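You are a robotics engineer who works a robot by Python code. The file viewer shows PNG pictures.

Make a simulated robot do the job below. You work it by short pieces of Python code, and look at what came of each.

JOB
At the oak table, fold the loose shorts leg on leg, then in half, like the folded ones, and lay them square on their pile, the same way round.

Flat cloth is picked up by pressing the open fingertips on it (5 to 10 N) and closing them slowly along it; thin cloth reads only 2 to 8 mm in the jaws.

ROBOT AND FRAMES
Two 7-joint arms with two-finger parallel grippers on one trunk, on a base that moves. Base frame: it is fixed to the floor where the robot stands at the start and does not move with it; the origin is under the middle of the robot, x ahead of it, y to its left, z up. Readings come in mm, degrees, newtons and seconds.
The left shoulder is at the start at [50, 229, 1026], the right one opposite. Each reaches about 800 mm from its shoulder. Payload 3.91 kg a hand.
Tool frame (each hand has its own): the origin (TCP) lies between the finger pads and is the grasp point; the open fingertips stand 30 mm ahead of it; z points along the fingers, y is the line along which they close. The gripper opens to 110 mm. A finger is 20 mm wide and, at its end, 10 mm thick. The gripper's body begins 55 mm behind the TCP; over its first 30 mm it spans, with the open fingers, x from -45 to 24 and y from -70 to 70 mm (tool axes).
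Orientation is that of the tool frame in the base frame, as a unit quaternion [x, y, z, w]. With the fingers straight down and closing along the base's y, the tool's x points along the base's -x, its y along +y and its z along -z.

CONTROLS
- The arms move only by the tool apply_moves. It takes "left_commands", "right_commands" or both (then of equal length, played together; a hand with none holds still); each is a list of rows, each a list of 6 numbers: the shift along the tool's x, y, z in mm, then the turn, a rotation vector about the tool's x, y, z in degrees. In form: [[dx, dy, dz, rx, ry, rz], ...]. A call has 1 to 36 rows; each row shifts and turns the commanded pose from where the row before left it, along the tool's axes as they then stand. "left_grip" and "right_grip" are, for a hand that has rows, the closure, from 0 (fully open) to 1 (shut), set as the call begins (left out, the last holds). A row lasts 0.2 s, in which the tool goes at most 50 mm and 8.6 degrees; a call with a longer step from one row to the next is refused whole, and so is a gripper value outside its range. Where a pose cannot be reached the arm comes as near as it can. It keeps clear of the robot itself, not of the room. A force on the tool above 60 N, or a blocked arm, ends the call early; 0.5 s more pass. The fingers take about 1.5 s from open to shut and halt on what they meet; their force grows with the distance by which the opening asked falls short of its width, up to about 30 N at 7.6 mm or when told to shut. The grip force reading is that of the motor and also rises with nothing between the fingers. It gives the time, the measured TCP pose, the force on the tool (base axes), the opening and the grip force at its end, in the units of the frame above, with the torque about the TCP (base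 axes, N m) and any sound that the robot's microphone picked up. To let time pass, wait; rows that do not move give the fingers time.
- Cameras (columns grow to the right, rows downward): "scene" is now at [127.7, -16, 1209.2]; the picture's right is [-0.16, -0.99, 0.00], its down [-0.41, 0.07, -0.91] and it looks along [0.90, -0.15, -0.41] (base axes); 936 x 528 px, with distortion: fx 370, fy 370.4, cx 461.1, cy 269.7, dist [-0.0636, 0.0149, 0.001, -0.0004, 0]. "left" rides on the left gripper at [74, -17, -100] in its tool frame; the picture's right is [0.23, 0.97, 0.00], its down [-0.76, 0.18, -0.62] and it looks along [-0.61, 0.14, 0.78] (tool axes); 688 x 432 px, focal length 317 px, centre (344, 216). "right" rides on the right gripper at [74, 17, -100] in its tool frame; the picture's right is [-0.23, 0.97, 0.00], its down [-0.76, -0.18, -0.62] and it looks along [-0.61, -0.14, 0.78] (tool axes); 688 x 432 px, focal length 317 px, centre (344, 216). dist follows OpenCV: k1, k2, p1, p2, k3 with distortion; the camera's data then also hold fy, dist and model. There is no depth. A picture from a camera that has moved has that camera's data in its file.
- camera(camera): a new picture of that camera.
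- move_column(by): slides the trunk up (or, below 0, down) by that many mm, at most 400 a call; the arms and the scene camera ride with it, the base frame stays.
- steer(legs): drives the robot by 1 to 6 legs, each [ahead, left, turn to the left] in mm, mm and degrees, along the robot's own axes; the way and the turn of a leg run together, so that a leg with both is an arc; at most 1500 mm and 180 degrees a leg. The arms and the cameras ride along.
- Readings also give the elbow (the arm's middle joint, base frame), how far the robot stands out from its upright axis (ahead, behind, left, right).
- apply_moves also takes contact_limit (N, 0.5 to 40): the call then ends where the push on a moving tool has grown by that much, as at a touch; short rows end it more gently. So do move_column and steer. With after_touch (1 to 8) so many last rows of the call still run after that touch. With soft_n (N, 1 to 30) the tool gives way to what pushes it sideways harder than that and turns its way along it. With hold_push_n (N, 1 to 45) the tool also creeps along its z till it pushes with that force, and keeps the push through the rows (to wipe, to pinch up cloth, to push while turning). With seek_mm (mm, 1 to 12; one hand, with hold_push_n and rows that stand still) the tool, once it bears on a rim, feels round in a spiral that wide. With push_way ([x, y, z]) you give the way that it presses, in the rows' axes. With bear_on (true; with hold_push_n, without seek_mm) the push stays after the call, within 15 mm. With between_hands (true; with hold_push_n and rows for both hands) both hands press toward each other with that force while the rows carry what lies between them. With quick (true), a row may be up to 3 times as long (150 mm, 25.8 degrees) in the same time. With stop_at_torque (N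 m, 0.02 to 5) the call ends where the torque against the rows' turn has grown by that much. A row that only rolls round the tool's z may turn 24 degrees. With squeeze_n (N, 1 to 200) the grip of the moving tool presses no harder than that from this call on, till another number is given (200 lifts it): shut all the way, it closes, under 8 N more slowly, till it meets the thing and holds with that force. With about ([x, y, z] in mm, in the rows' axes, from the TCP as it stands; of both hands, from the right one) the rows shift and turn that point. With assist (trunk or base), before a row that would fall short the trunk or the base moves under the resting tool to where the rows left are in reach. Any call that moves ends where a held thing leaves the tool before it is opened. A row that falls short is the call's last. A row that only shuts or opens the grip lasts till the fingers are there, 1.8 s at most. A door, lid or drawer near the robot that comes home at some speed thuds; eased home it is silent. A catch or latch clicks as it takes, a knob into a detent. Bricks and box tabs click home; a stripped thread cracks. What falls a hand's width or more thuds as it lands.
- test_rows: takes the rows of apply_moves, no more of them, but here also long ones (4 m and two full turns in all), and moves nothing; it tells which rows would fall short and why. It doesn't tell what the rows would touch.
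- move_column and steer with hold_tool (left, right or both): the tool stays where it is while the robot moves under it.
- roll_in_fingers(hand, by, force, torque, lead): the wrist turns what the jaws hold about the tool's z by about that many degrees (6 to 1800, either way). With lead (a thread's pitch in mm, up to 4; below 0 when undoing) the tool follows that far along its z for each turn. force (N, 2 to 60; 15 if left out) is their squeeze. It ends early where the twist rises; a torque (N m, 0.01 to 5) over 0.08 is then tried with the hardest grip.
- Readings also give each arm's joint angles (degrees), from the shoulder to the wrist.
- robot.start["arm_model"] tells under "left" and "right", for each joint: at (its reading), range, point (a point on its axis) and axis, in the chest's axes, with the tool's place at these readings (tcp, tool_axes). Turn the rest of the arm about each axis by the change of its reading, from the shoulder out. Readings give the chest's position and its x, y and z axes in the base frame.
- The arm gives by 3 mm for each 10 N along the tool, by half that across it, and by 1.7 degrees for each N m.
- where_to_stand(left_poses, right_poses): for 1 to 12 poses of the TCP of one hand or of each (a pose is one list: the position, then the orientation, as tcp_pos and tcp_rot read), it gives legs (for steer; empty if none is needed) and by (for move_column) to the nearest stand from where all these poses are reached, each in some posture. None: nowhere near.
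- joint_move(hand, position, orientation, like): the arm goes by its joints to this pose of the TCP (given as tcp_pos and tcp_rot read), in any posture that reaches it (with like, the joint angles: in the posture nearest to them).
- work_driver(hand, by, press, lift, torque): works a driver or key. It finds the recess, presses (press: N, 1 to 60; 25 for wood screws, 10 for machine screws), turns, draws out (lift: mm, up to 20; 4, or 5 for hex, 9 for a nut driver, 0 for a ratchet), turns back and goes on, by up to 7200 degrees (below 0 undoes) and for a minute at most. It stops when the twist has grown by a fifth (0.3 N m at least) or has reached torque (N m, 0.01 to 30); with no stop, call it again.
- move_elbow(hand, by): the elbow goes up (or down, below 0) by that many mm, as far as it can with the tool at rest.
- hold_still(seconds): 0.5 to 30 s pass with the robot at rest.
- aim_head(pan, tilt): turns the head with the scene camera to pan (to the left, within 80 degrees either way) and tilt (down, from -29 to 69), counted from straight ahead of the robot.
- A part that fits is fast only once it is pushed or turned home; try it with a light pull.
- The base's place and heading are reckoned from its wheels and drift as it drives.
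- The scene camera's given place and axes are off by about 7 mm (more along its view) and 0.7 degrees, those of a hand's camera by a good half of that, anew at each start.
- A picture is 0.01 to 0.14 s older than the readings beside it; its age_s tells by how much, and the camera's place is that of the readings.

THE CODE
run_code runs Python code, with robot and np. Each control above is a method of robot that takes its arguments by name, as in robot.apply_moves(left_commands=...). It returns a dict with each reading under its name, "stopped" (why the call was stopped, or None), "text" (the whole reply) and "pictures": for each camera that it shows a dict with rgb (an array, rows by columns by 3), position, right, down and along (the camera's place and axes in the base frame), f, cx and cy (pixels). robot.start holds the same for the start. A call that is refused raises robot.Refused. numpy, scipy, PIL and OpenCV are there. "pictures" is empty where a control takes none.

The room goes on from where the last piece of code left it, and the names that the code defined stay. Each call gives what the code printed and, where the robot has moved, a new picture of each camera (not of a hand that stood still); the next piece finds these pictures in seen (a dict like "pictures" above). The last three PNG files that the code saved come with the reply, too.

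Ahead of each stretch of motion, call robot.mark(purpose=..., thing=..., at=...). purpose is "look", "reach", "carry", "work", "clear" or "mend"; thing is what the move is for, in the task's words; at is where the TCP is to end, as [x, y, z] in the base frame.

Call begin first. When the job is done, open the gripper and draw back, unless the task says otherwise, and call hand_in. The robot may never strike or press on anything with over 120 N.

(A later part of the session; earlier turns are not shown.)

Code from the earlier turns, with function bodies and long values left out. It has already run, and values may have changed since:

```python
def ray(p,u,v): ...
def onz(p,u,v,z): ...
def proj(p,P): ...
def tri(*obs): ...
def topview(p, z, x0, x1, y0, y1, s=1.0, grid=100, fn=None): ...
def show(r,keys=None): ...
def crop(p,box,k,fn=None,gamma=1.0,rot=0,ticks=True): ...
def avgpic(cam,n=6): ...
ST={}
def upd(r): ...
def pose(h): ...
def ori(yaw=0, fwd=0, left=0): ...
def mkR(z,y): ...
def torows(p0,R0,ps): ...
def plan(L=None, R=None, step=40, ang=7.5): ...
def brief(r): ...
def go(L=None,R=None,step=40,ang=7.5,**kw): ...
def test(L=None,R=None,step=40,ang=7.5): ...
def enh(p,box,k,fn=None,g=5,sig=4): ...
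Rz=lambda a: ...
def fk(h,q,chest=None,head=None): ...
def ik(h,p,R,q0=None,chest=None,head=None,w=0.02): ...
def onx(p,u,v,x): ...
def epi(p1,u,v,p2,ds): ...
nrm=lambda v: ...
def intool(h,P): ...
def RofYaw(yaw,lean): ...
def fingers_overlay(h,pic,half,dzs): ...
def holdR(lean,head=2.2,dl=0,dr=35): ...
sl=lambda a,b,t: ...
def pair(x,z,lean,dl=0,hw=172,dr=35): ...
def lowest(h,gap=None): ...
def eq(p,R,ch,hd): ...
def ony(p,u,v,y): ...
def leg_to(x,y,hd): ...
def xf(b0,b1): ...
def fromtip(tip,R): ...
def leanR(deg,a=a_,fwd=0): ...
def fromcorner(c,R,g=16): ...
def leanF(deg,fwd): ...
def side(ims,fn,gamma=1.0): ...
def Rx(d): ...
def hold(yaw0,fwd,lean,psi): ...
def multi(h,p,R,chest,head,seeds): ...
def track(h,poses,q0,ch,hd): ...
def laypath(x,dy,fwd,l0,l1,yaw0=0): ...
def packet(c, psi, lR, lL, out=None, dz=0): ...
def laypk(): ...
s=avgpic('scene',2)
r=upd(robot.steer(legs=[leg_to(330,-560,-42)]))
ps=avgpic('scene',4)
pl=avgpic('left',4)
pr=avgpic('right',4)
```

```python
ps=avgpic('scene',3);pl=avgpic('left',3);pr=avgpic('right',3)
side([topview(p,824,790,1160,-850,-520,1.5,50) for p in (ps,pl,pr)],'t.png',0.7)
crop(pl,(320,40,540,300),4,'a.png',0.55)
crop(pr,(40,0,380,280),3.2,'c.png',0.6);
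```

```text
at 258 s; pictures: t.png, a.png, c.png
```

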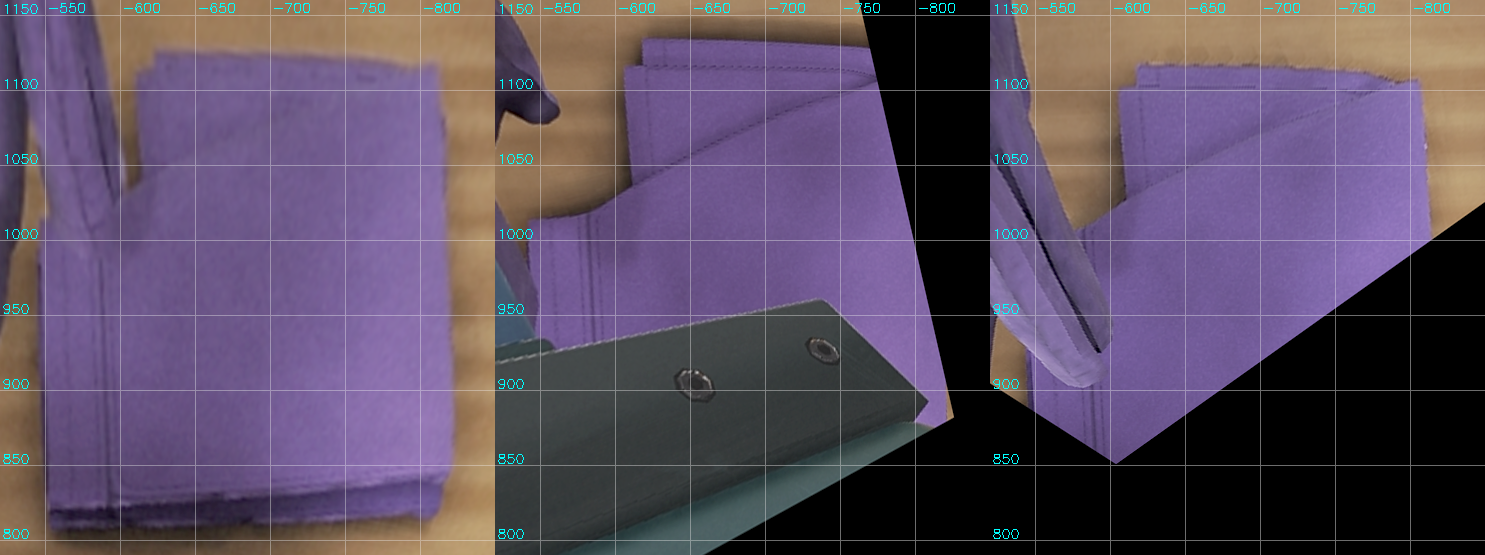

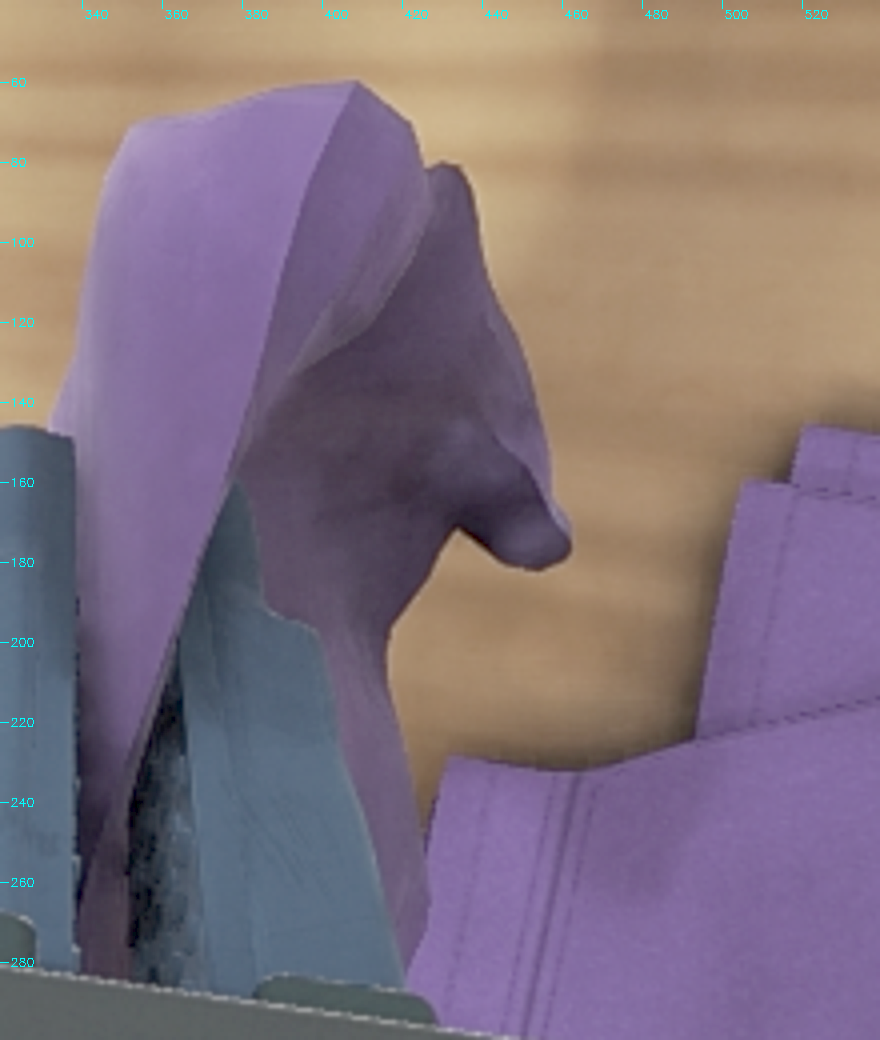

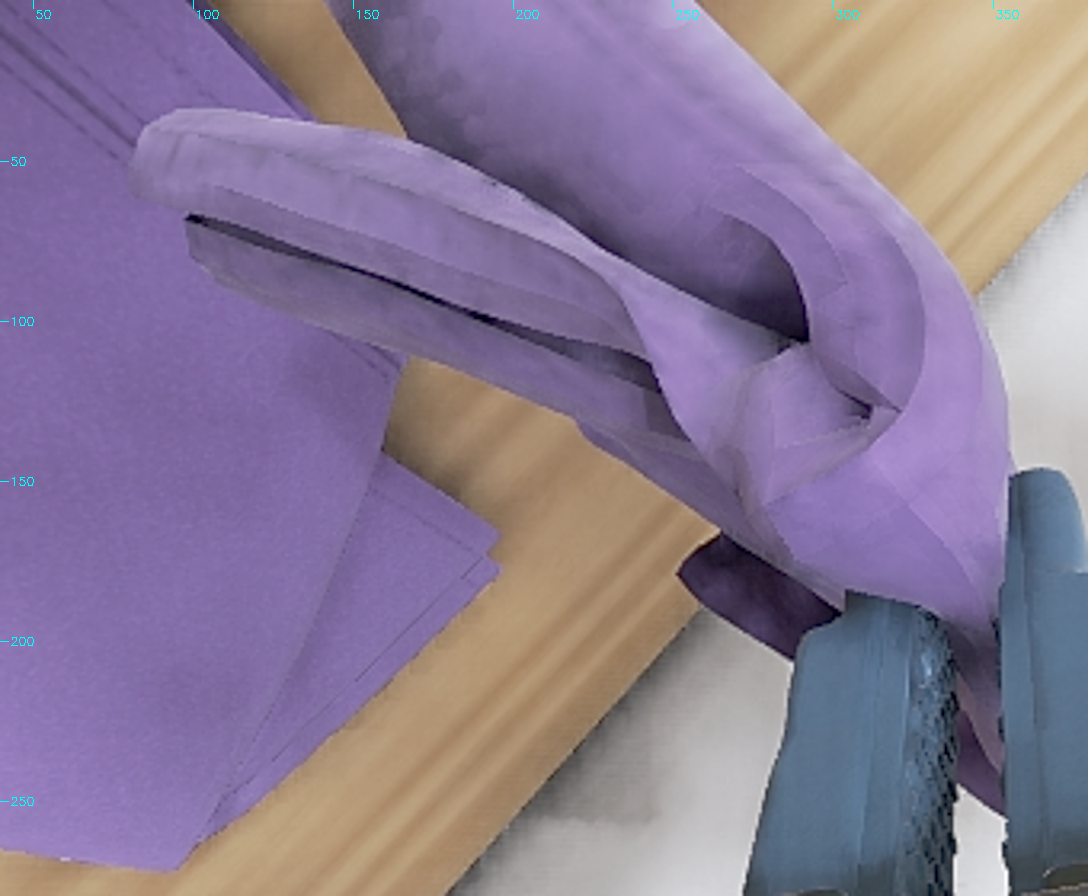

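```python
for uv in [(720,425),(541,180),(420,503),(560,471)]: print(uv,onz(ps,*uv,803).round())
print('corner',onz(pl,432,82,935).round(),onz(pl,458,178,935).round())
ch=ST['chest position'];hd=ST['robot x, y, heading'][2]
for c in [(885,-562,1008),(890,-555,1008),(890,-570,1008)]:
    a,b=packet(c,2.6,42,32);print(c,ik('left',*a),ik('right',*b))
for B in [(332,-605,-42),(338,-605,-42),(332,-600,-45),(338,-615,-42)]:
  for cz in (1148,1100):
    P=[packet((893,-607,1000),2.6,42,32),packet((893,-700,935),2.6,44,34),packet((893,-785,850),2.6,48,36,70)]
    oL=track('left',[p[0] for p in P],ST['left_joint angles'],[B[0]+5,B[1]-3,cz],B[2]);oR=track('right',[p[1] for p in P],ST['right_joint angles'],[B[0]+5,B[1]-3,cz],B[2])
    print(B,cz,'L',[a[1] for a in oL],oL[-1][0],'R',[a[1] for a in oR],'elb',[a[3] for a in oR[1:]],'wr',oR[-1][4])
print(ST['stands out'])
```

```text
(720, 425) [ 598. -997.  803.]
(541, 180) [1309. -976.  803.]
(420, 503) [ 579. -573.  803.]
(560, 471) [ 584. -752.  803.]
corner [1157. -524.  935.] [1070. -570.  935.]
(885, -562, 1008) (array([ 118.,   48., -134.,   84., -112.,   88.,   67.]), 0.0, 0.0) (array([ 89., -22., -90.,  55., 106., -40.,  38.]), 5.8, 1.4)
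(890, -555, 1008) (array([ 119.,   49., -134.,   83., -112.,   88.,   66.]), 0.0, 0.0) (array([ 89., -22., -90.,  56., 104., -38.,  39.]), 11.1, 2.6)
(890, -570, 1008) (array([ 117.,   47., -133.,   81., -111.,   88.,   66.]), 0.0, 0.0) (array([ 89., -22., -90.,  54., 108., -40.,  35.]), 5.9, 1.4)
(332, -605, -42) 1148 L [0.0, 0.0, 0.0] [81, 7, -128, 20, -105, 80, 57] R [5.5, 0.0, 0.0] elb [[499, -935, 1087], [488, -925, 1036]] wr [781, -932, 971]
(332, -605, -42) 1100 L [0.0, 0.0, 0.0] [89, 11, -128, 33, -105, 84, 60] R [5.7, 0.0, 0.0] elb [[501, -944, 1074], [485, -951, 1014]] wr [782, -928, 974]
(338, -605, -42) 1148 L [0.0, 0.0, 0.0] [83, 8, -127, 26, -106, 81, 61] R [2.1, 0.0, 0.0] elb [[503, -940, 1087], [489, -935, 1035]] wr [784, -928, 979]
(338, -605, -42) 1100 L [0.0, 0.0, 0.0] [90, 12, -128, 36, -105, 85, 62] R [2.4, 0.0, 0.0] elb [[505, -949, 1074], [486, -960, 1013]] wr [783, -933, 976]
(332, -600, -45) 1148 L [0.0, 0.0, 0.0] [84, 13, -128, 30, -105, 81, 63] R [15.9, 0.0, 1.7] elb [[493, -913, 1085], [493, -892, 1057]] wr [781, -929, 979]
(332, -600, -45) 1100 L [0.0, 0.0, 0.0] [91, 17, -128, 39, -105, 85, 63] R [15.9, 0.0, 0.0] elb [[495, -922, 1071], [485, -920, 1018]] wr [782, -929, 974]
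(338, -615, -42) 1148 L [0.0, 0.0, 0.0] [85, 12, -128, 33, -106, 81, 64] R [5.8, 0.0, 0.0] elb [[505, -945, 1087], [487, -943, 1030]] wr [782, -932, 972]
(338, -615, -42) 1100 L [0.0, 0.0, 0.0] [92, 15, -128, 41, -105, 85, 64] R [5.9, 0.0, 0.0] elb [[507, -954, 1074], [487, -964, 1009]] wr [783, -926, 970]
[580.0, 300.0, 530.0, 300.0]
at 258 s; pictures: none, as the robot has not moved
```

```python
P0=packet((913,-572,1006),2.6,48,34)
P1=packet((893,-610,992),2.6,47,34);P2=packet((893,-660,962),2.6,47,35);P3=packet((893,-715,915),2.6,48,36,50)
Pm=packet((890,-572,1085),2.6,46,33)
seq=[Pm,P0,P1,P2,P3]
c=plan([p[0] for p in seq],[p[1] for p in seq],30,7)
txt=robot.test_rows(**c)['text'];print(txt)
print(ik('right',*P0[1]))
```

```text
right hand would fall short: row 3, 4, 5 (row 3: joint 2 at its end (1 is at the shoulder); short by 26.0 mm and 1.0 degrees; another posture of the arm reaches the last pose; with assist the robot looks for a place from which the rows are in reach)
(array([ 87., -22., -90.,  50., 116., -36.,  28.]), 15.4, 3.5)
at 258 s; pictures: scene
```

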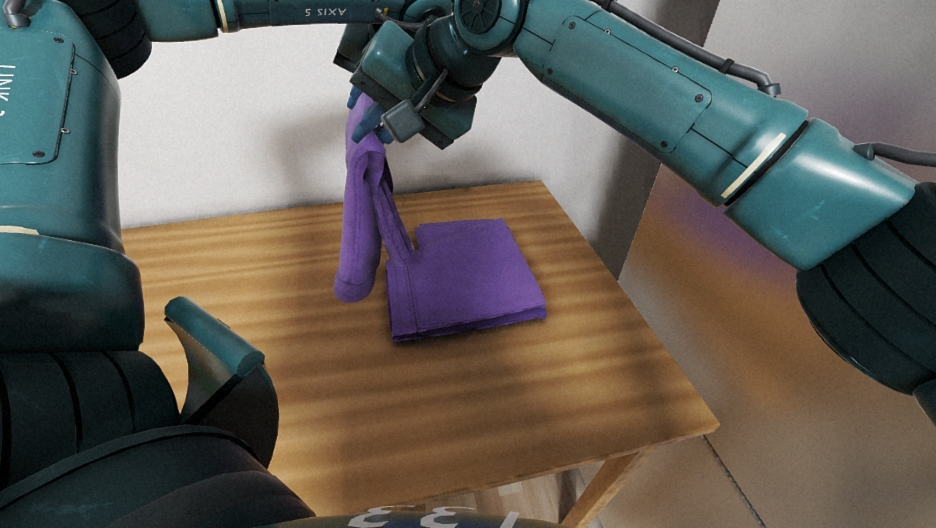

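```python
P5=packet((893,-785,850),2.6,48,32,70)
P0=packet((908,-575,1006),2.6,45,33)
res=[]
for y in(-570,-590,-610,-630):
  for h in(-30,-34,-38,-42):
    ch=[338,y,1148];ch2=[338,y,1090]
    e0=ik('right',*P0[1],None,ch,h,w=0.005)[1]
    e1=ik('left',*P5[0],[85,10,-128,30,-105,80,60],ch,h,w=0.005)[1]
    e2=ik('left',*P5[0],[85,10,-128,30,-105,80,60],ch2,h,w=0.005)[1]
    q=ik('right',*P5[1],[70,5,-75,50,100,-50,5],ch,h,w=0.01)[0]
    print(y,h,e0,e1,e2,fk('right',q,ch,h)[2][3].round())
```

```text
-570 -30 0.0 28.8 23.0 [ 485. -966. 1009.]
-570 -34 0.0 20.8 15.3 [ 485. -942. 1013.]
-570 -38 0.0 13.1 7.7 [ 486. -919. 1025.]
-570 -42 9.5 5.6 0.3 [ 494. -880. 1041.]
-590 -30 0.0 22.0 16.4 [ 488. -982. 1009.]
-590 -34 0.0 14.2 8.7 [ 488. -957. 1013.]
-590 -38 0.2 6.6 1.3 [ 484. -937. 1019.]
-590 -42 16.6 0.0 0.0 [ 490. -903. 1035.]
-610 -30 0.0 15.5 9.9 [ 491. -997. 1008.]
-610 -34 0.0 7.8 2.4 [ 488. -977. 1013.]
-610 -38 7.6 0.3 0.0 [ 487. -952. 1020.]
-610 -42 24.9 0.0 0.0 [ 488. -921. 1030.]
-630 -30 0.0 9.2 3.7 [  494. -1012.  1007.]
-630 -34 0.0 1.6 0.0 [ 490. -992. 1012.]
-630 -38 16.0 0.0 0.0 [ 488. -966. 1015.]
-630 -42 34.1 0.0 0.0 [ 487. -939. 1025.]
at 258 s; pictures: none, as the robot has not moved
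```

```python
robot.mark(purpose='carry',thing='loose shorts',at=[878,-805,870])
r=upd(robot.steer(legs=[leg_to(334,-604,-37)]));brief(r)
ps=avgpic('scene',3);pl=avgpic('left',3);pr=avgpic('right',3)
side([topview(p,824,790,1160,-850,-520,1.5,50) for p in (ps,pl,pr)],'t.png',0.7)
print([(pose(h)[0]+pose(h)[1].apply([0,0,30])).round(1) for h in('left','right')])
```

```text
t 259.4 stopped: None
  left [1035.9, -536.9, 1135.5] z [ 0.51  0.5  -0.69] y [ 0.11 -0.84 -0.53] F [-1.0, -0.3, -2.1] gap 7.7 15.0 J [132, 50, -131, 86, -108, 100, 58] elb [786.1, -373.1, 1281.1]
  right [858.2, -572.7, 1144.9] z [ 0.45  0.63 -0.63] y [-0.09  0.73  0.67] F [0.9, 0.5, -1.5] gap 8.4 29.6 J [96, -24, -71, 56, 97, -57, 46] elb [544.9, -871.9, 1182.0]
  chest [339.9, -606.4, 1147.1] [337.1, -605.9, -37.0]
[array([1051.3, -521.8, 1114.7]), array([ 871.7, -553.7, 1126. ])]
at 260 s; pictures: scene, right, left, t.png
```

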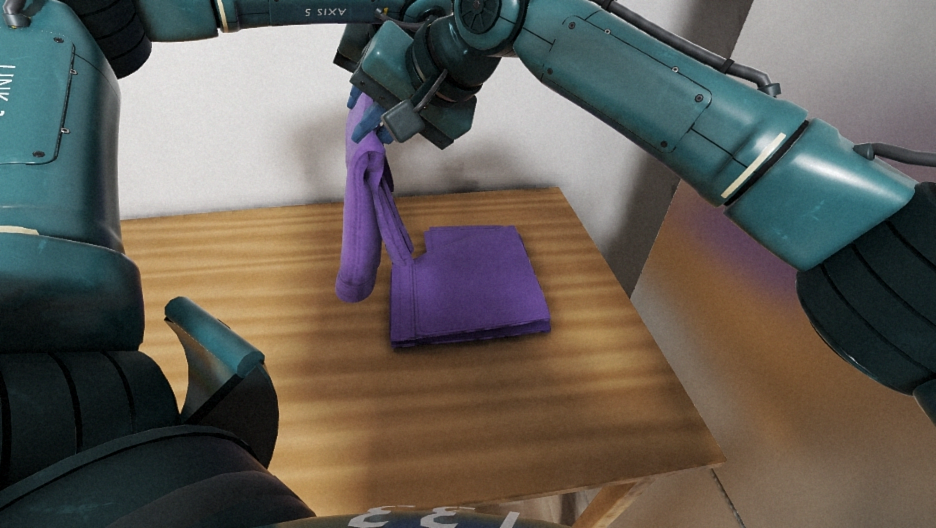

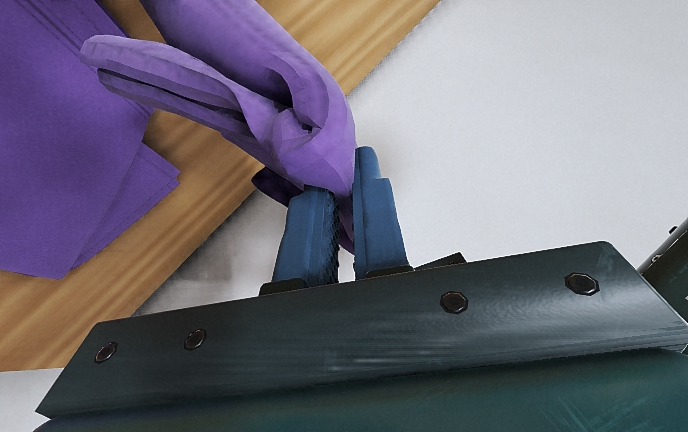

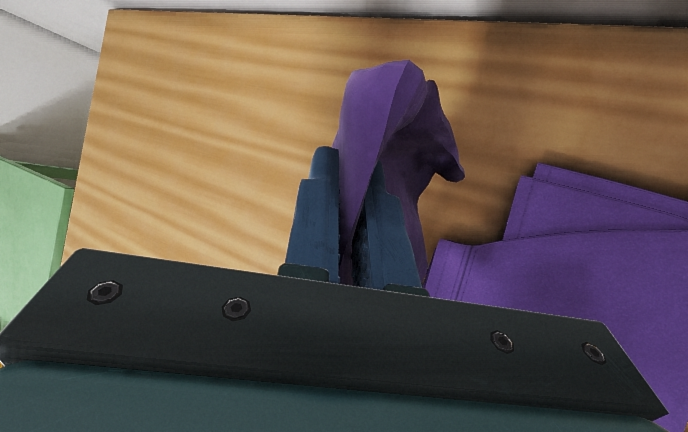

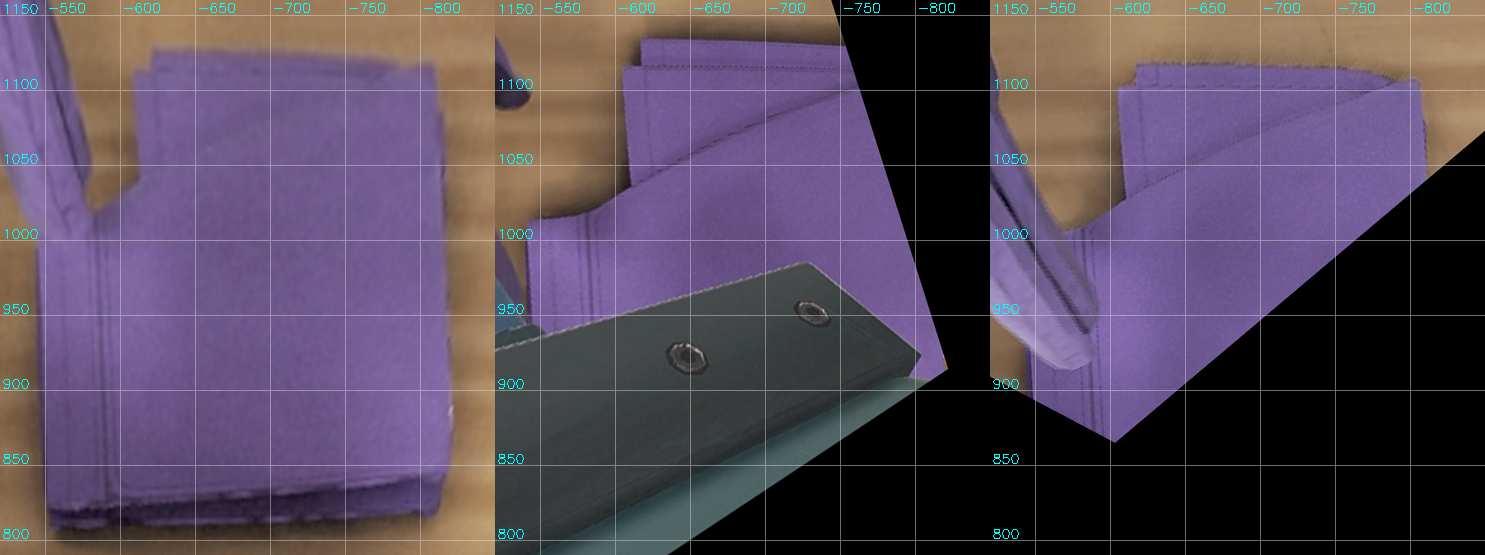

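```python
Pm=packet((888,-566,1080),5,44,33)
P0=packet((908,-574,1006),2.6,45,33)
P1=packet((891,-610,992),2.6,45,33);P2=packet((891,-660,962),2.6,46,33);P3=packet((892,-715,915),2.6,47,33,50)
P4=packet((892,-760,872),2.6,48,32,62);P5=packet((892,-785,850),2.6,48,31,70)
seq=[Pm,P0,P1,P2,P3,P4,P5]
c=plan([p[0] for p in seq],[p[1] for p in seq],30,7)
txt=robot.test_rows(**c)['text'];print(len(c['left_commands']),txt)
if 'right hand would' not in txt:
    go(L=[Pm[0],P0[0]],R=[Pm[1],P0[1]],step=14)
    ps=avgpic('scene',3);pl=avgpic('left',3);pr=avgpic('right',3)
    crop(ps,(320,130,580,370),4,'a.png',0.7);crop(pl,(320,40,600,300),3.5,'b.png',0.55)
```

```text
17 every row is in reach
t 264.2 stopped: None
  left [1072.7, -571.6, 1015.3] z [ 0.55  0.47 -0.69] y [ 0.04 -0.84 -0.54] F [-0.7, 0.2, -1.5] gap 7.7 15.6 J [112, 47, -126, 79, -116, 88, 62] elb [817.0, -411.1, 1220.1]
  right [893.2, -593.1, 1023.9] z [ 0.5   0.62 -0.6 ] y [-0.04  0.71  0.71] F [0.2, 0.4, -1.1] gap 8.4 30.3 J [82, -23, -79, 52, 92, -45, 41] elb [545.0, -873.0, 1111.1]
  chest [339.7, -606.6, 1147.6] [337.2, -606.1, -37.0]
at 265 s; pictures: scene, right, left, a.png, b.png
```

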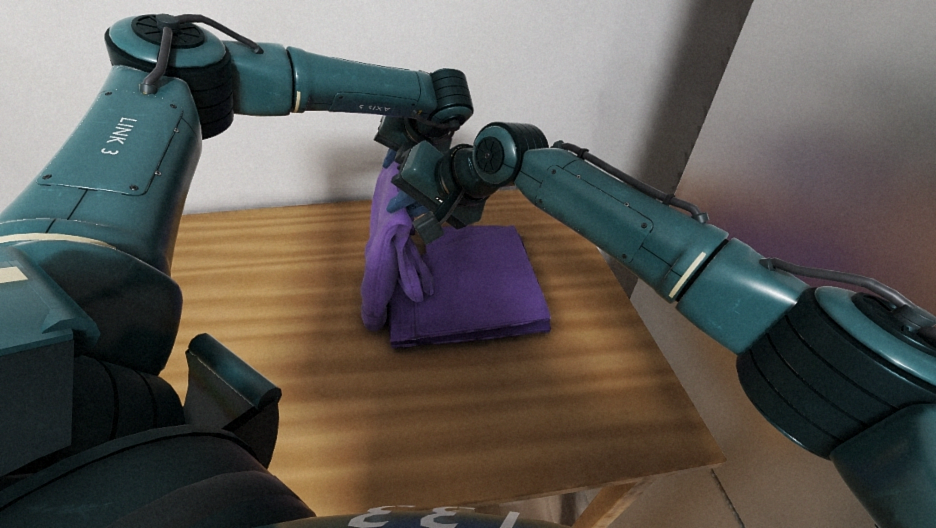

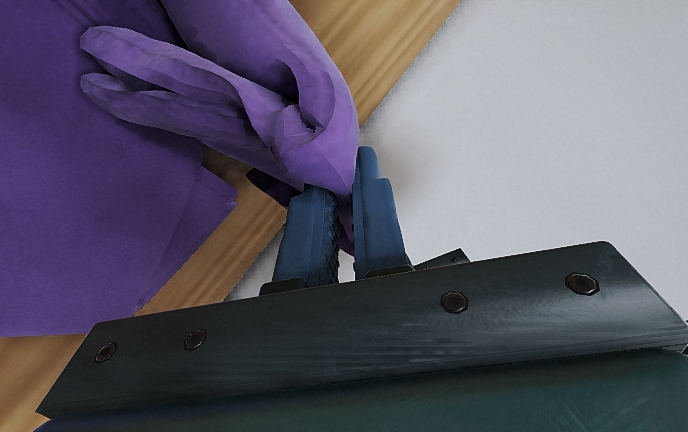

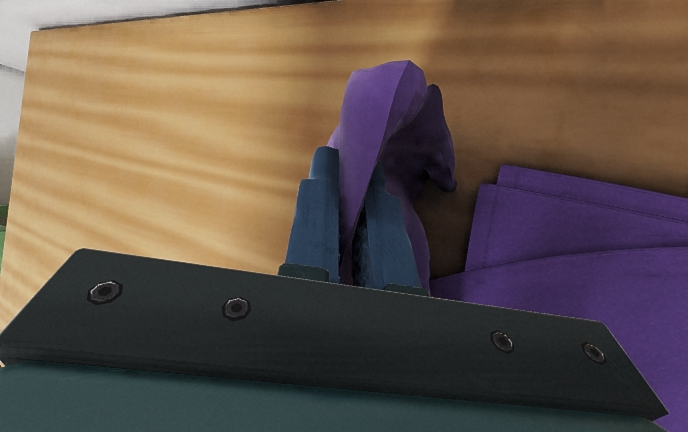

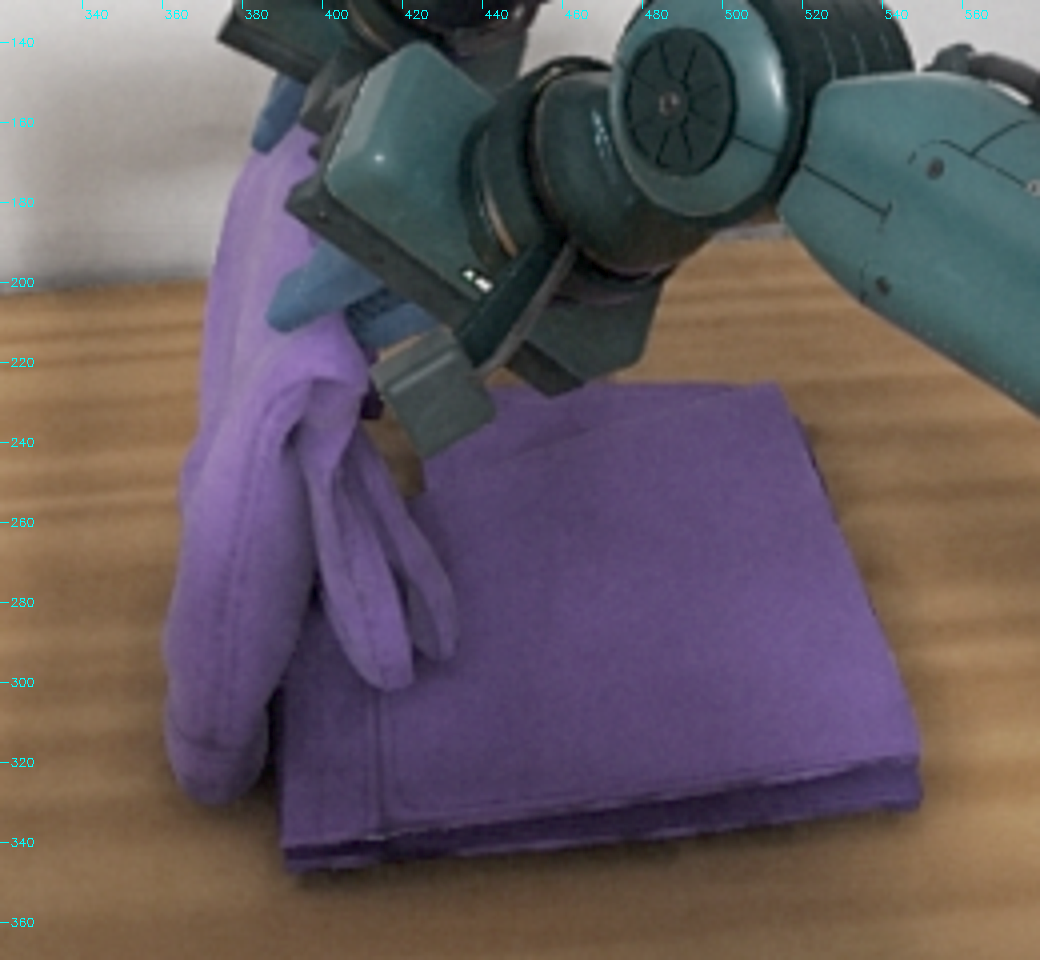

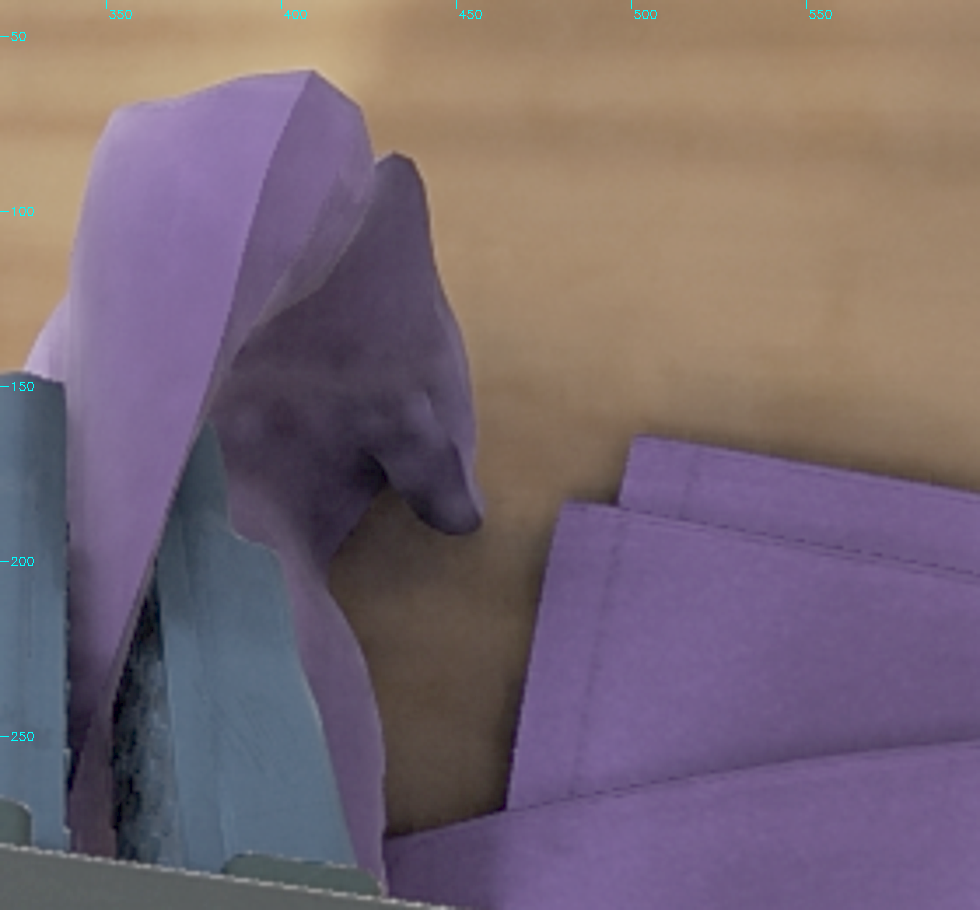

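```python
print(tri((ps,418,299),(pr,82,42)),tri((ps,430,292),(pr,82,82)))
print('outer',tri((pl,455,188),(pr,247,174)),onz(pl,455,188,815).round())
print('waist',onz(ps,373,329,805).round(),onz(ps,361,300,850).round(),onz(ps,386,315,810).round())
crop(pr,(40,0,380,280),3.2,'c.png',0.6);crop(ps,(340,230,460,350),8,'a.png',0.6);
```

```text
(array([ 876.9, -600.8,  857.9]), [1.8, 1.8]) (array([ 888.7, -619. ,  860.7]), [0.3, 0.3])
outer (array([1107.1, -582.5,  811. ]), [2.7, 2.7]) [1107. -586.  815.]
waist [ 864. -518.  805.] [ 891. -503.  850.] [ 889. -539.  810.]
at 265 s; pictures: c.png, a.png
```

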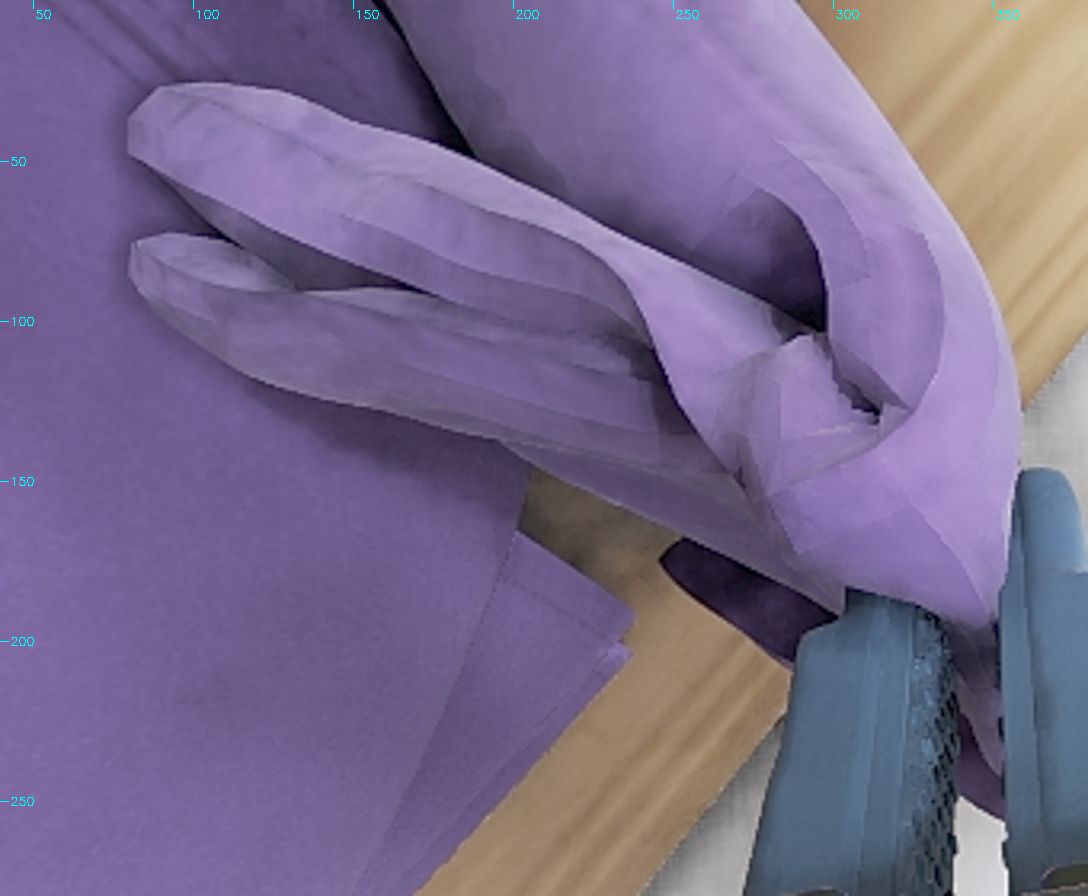

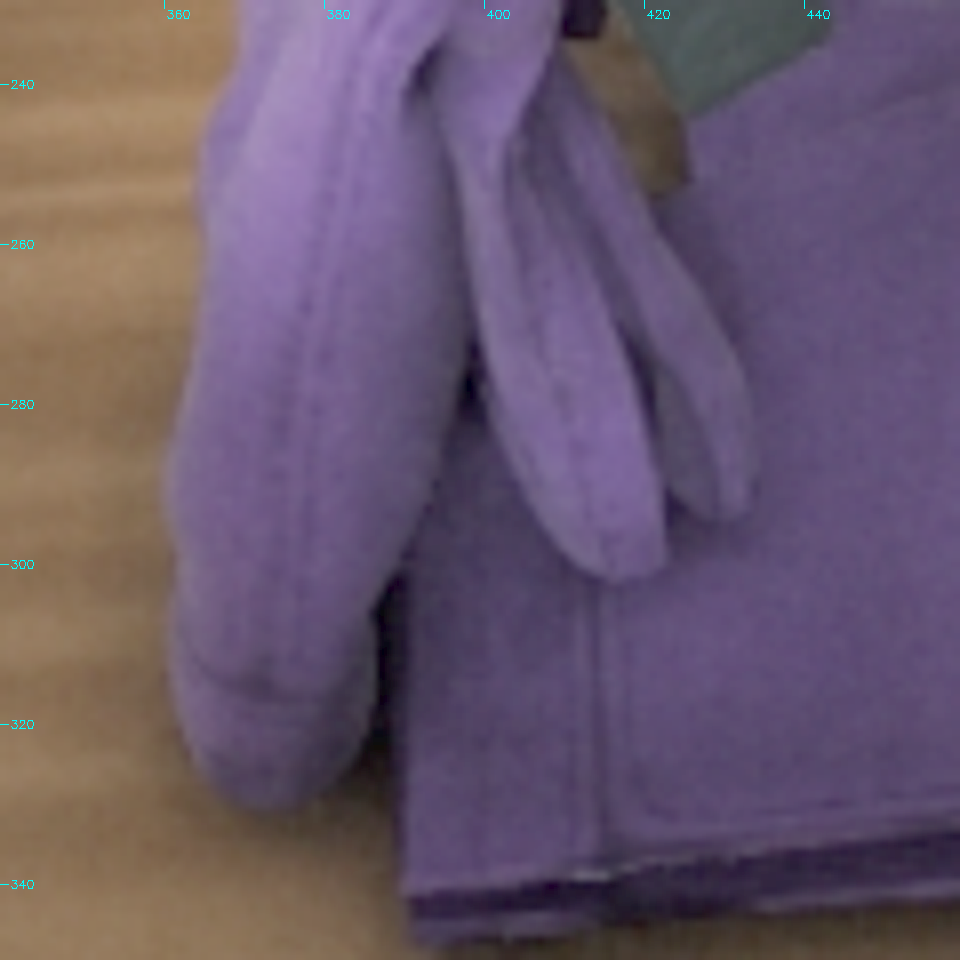

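```python
P1=packet((889,-612,994),2.6,45,33)
go(L=[P1[0],P2[0]],R=[P1[1],P2[1]],step=14)
ps=avgpic('scene',3);pl=avgpic('left',3);pr=avgpic('right',3)
crop(ps,(340,150,600,380),4,'a.png',0.7);crop(pl,(260,40,600,300),3.2,'b.png',0.55);crop(pr,(40,0,380,280),3.2,'c.png',0.6);
```

```text
t 267.0 stopped: None
  left [1055.3, -655.6, 972.3] z [ 0.56  0.47 -0.69] y [ 0.04 -0.84 -0.54] F [-0.8, 0.1, -1.2] gap 7.7 15.4 J [103, 33, -122, 70, -114, 89, 68] elb [822.0, -490.1, 1196.1]
  right [875.5, -679.0, 979.9] z [ 0.5   0.63 -0.59] y [-0.03  0.69  0.72] F [0.4, 0.7, -1.0] gap 8.4 29.7 J [75, -9, -78, 63, 92, -45, 35] elb [516.1, -943.0, 1071.9]
  chest [339.7, -606.4, 1147.6] [337.2, -606.1, -37.0]
at 267 s; pictures: scene, right, left, a.png, b.png, c.png
```

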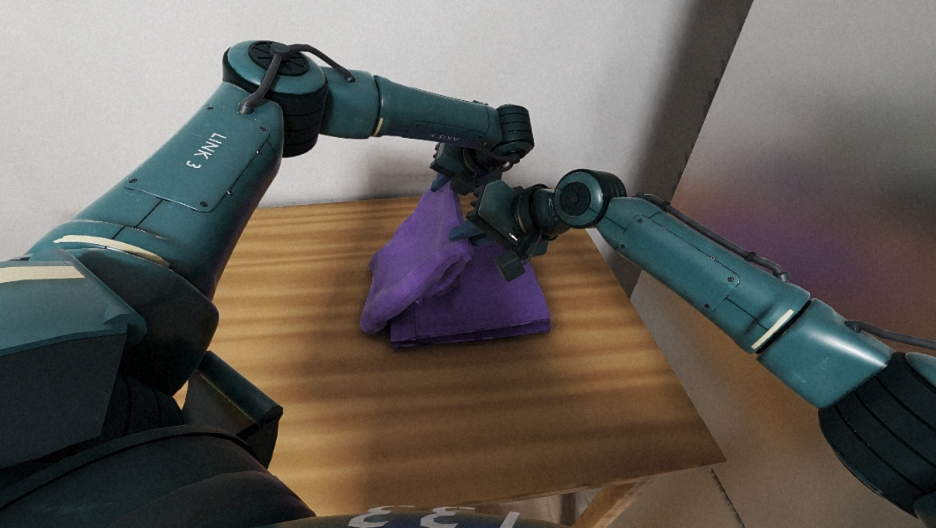

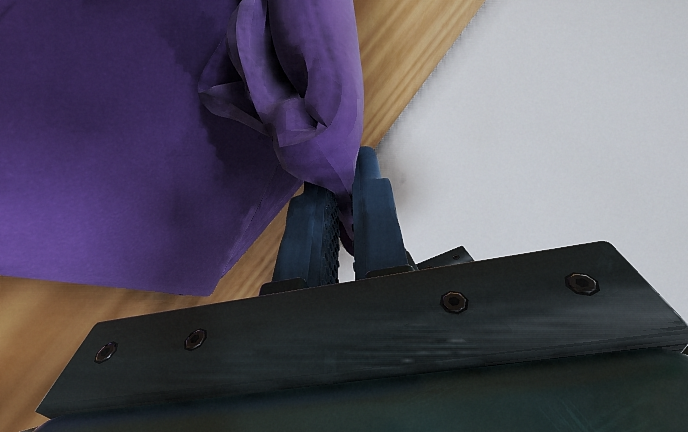

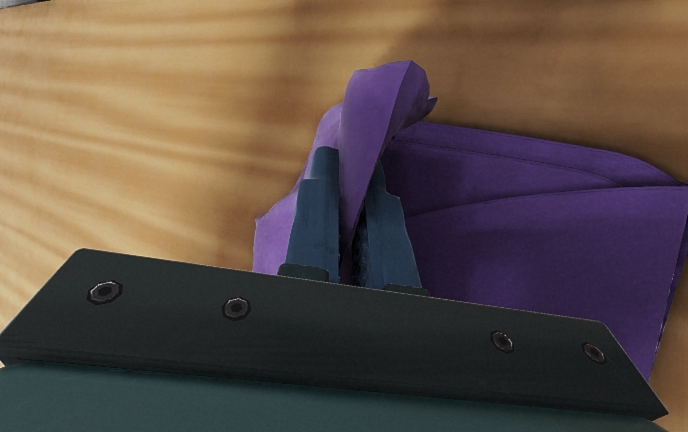

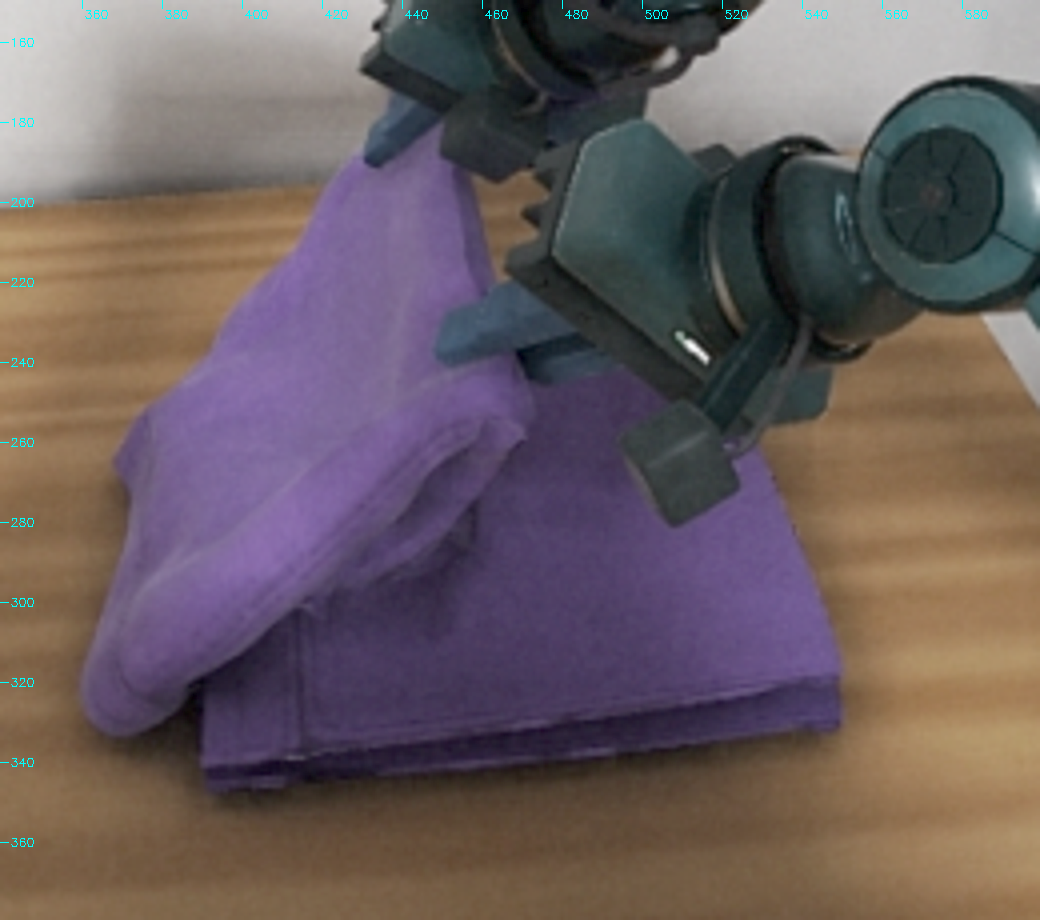

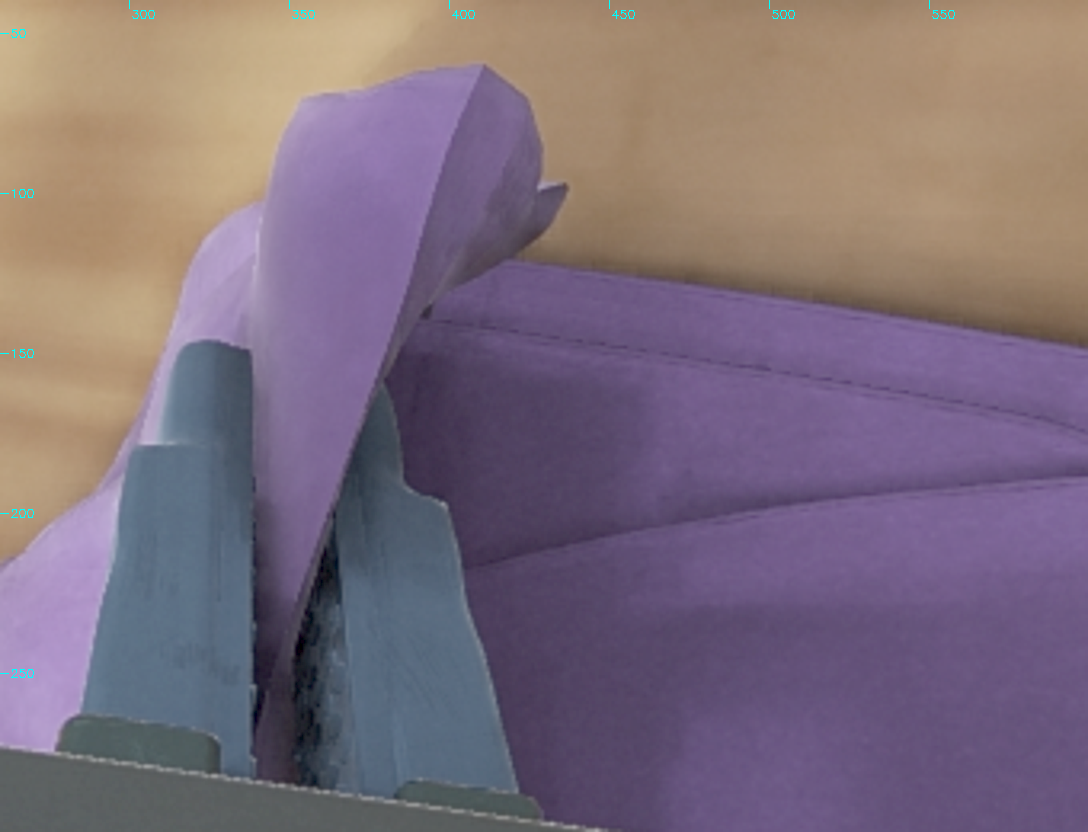

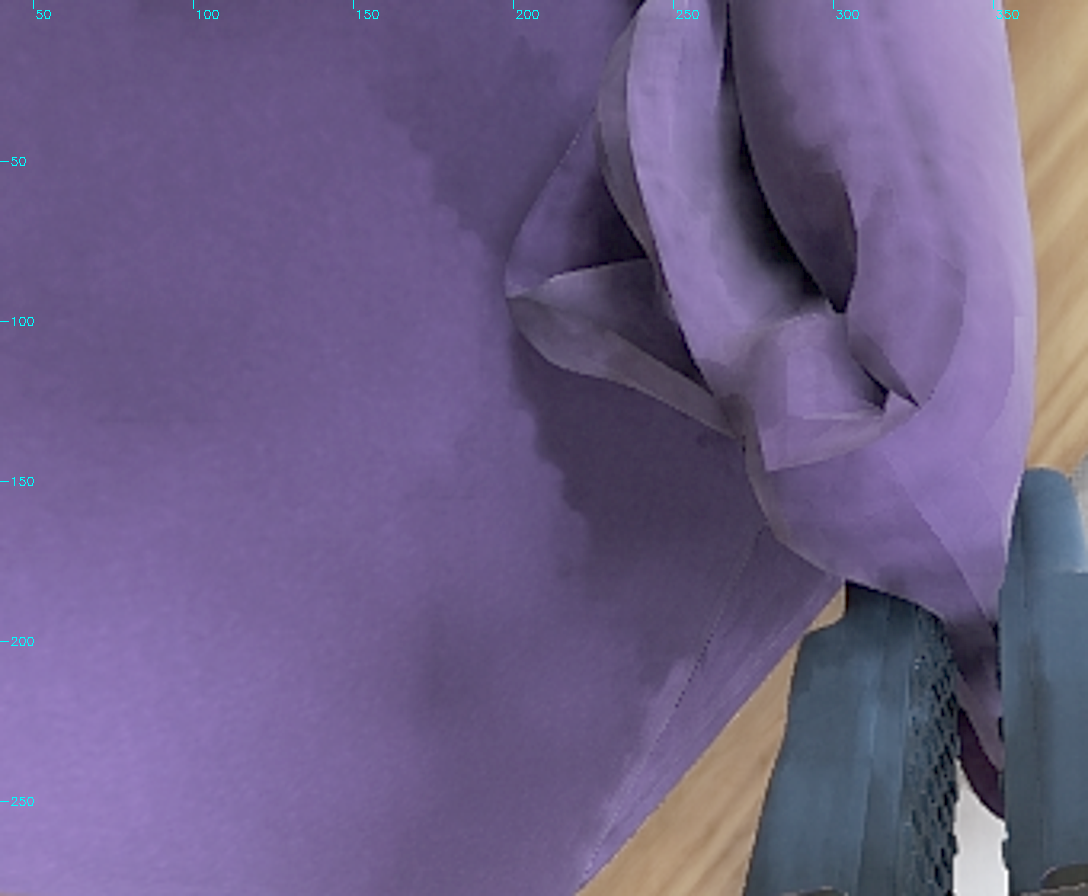

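```python
print(tri((ps,456,286),(pr,198,92)),onz(pr,235,15,828).round())
P3=packet((892,-718,920),2.6,47,33,50);P4=packet((892,-760,880),2.6,48,32,62)
go(L=[P3[0],P4[0]],R=[P3[1],P4[1]],step=14)
ps=avgpic('scene',3);pl=avgpic('left',3);pr=avgpic('right',3)
crop(ps,(340,170,620,380),4,'a.png',0.7);crop(pl,(120,0,600,300),2.4,'b.png',0.55);crop(pr,(100,0,460,280),3.2,'c.png',0.6);
```

```text
(array([ 890.4, -664.7,  864.8]), [3.7, 3.7]) [ 896. -605.  828.]
t 269.9 stopped: None
  left [1056.6, -753.2, 894.6] z [ 0.55  0.46 -0.7 ] y [ 0.03 -0.85 -0.53] F [-0.4, 0.4, -1.3] gap 7.7 15.1 J [87, 10, -120, 35, -112, 82, 62] elb [786.0, -608.0, 1119.0]
  right [875.8, -779.3, 896.8] z [ 0.5   0.66 -0.57] y [-0.02  0.66  0.75] F [0.5, 1.2, -0.8] gap 8.4 30.1 J [65, -2, -72, 53, 102, -48, 10] elb [486.2, -963.0, 1021.8]
  chest [339.6, -606.4, 1147.2] [337.1, -606.1, -37.0]
at 270 s; pictures: scene, right, left, a.png, b.png, c.png
```

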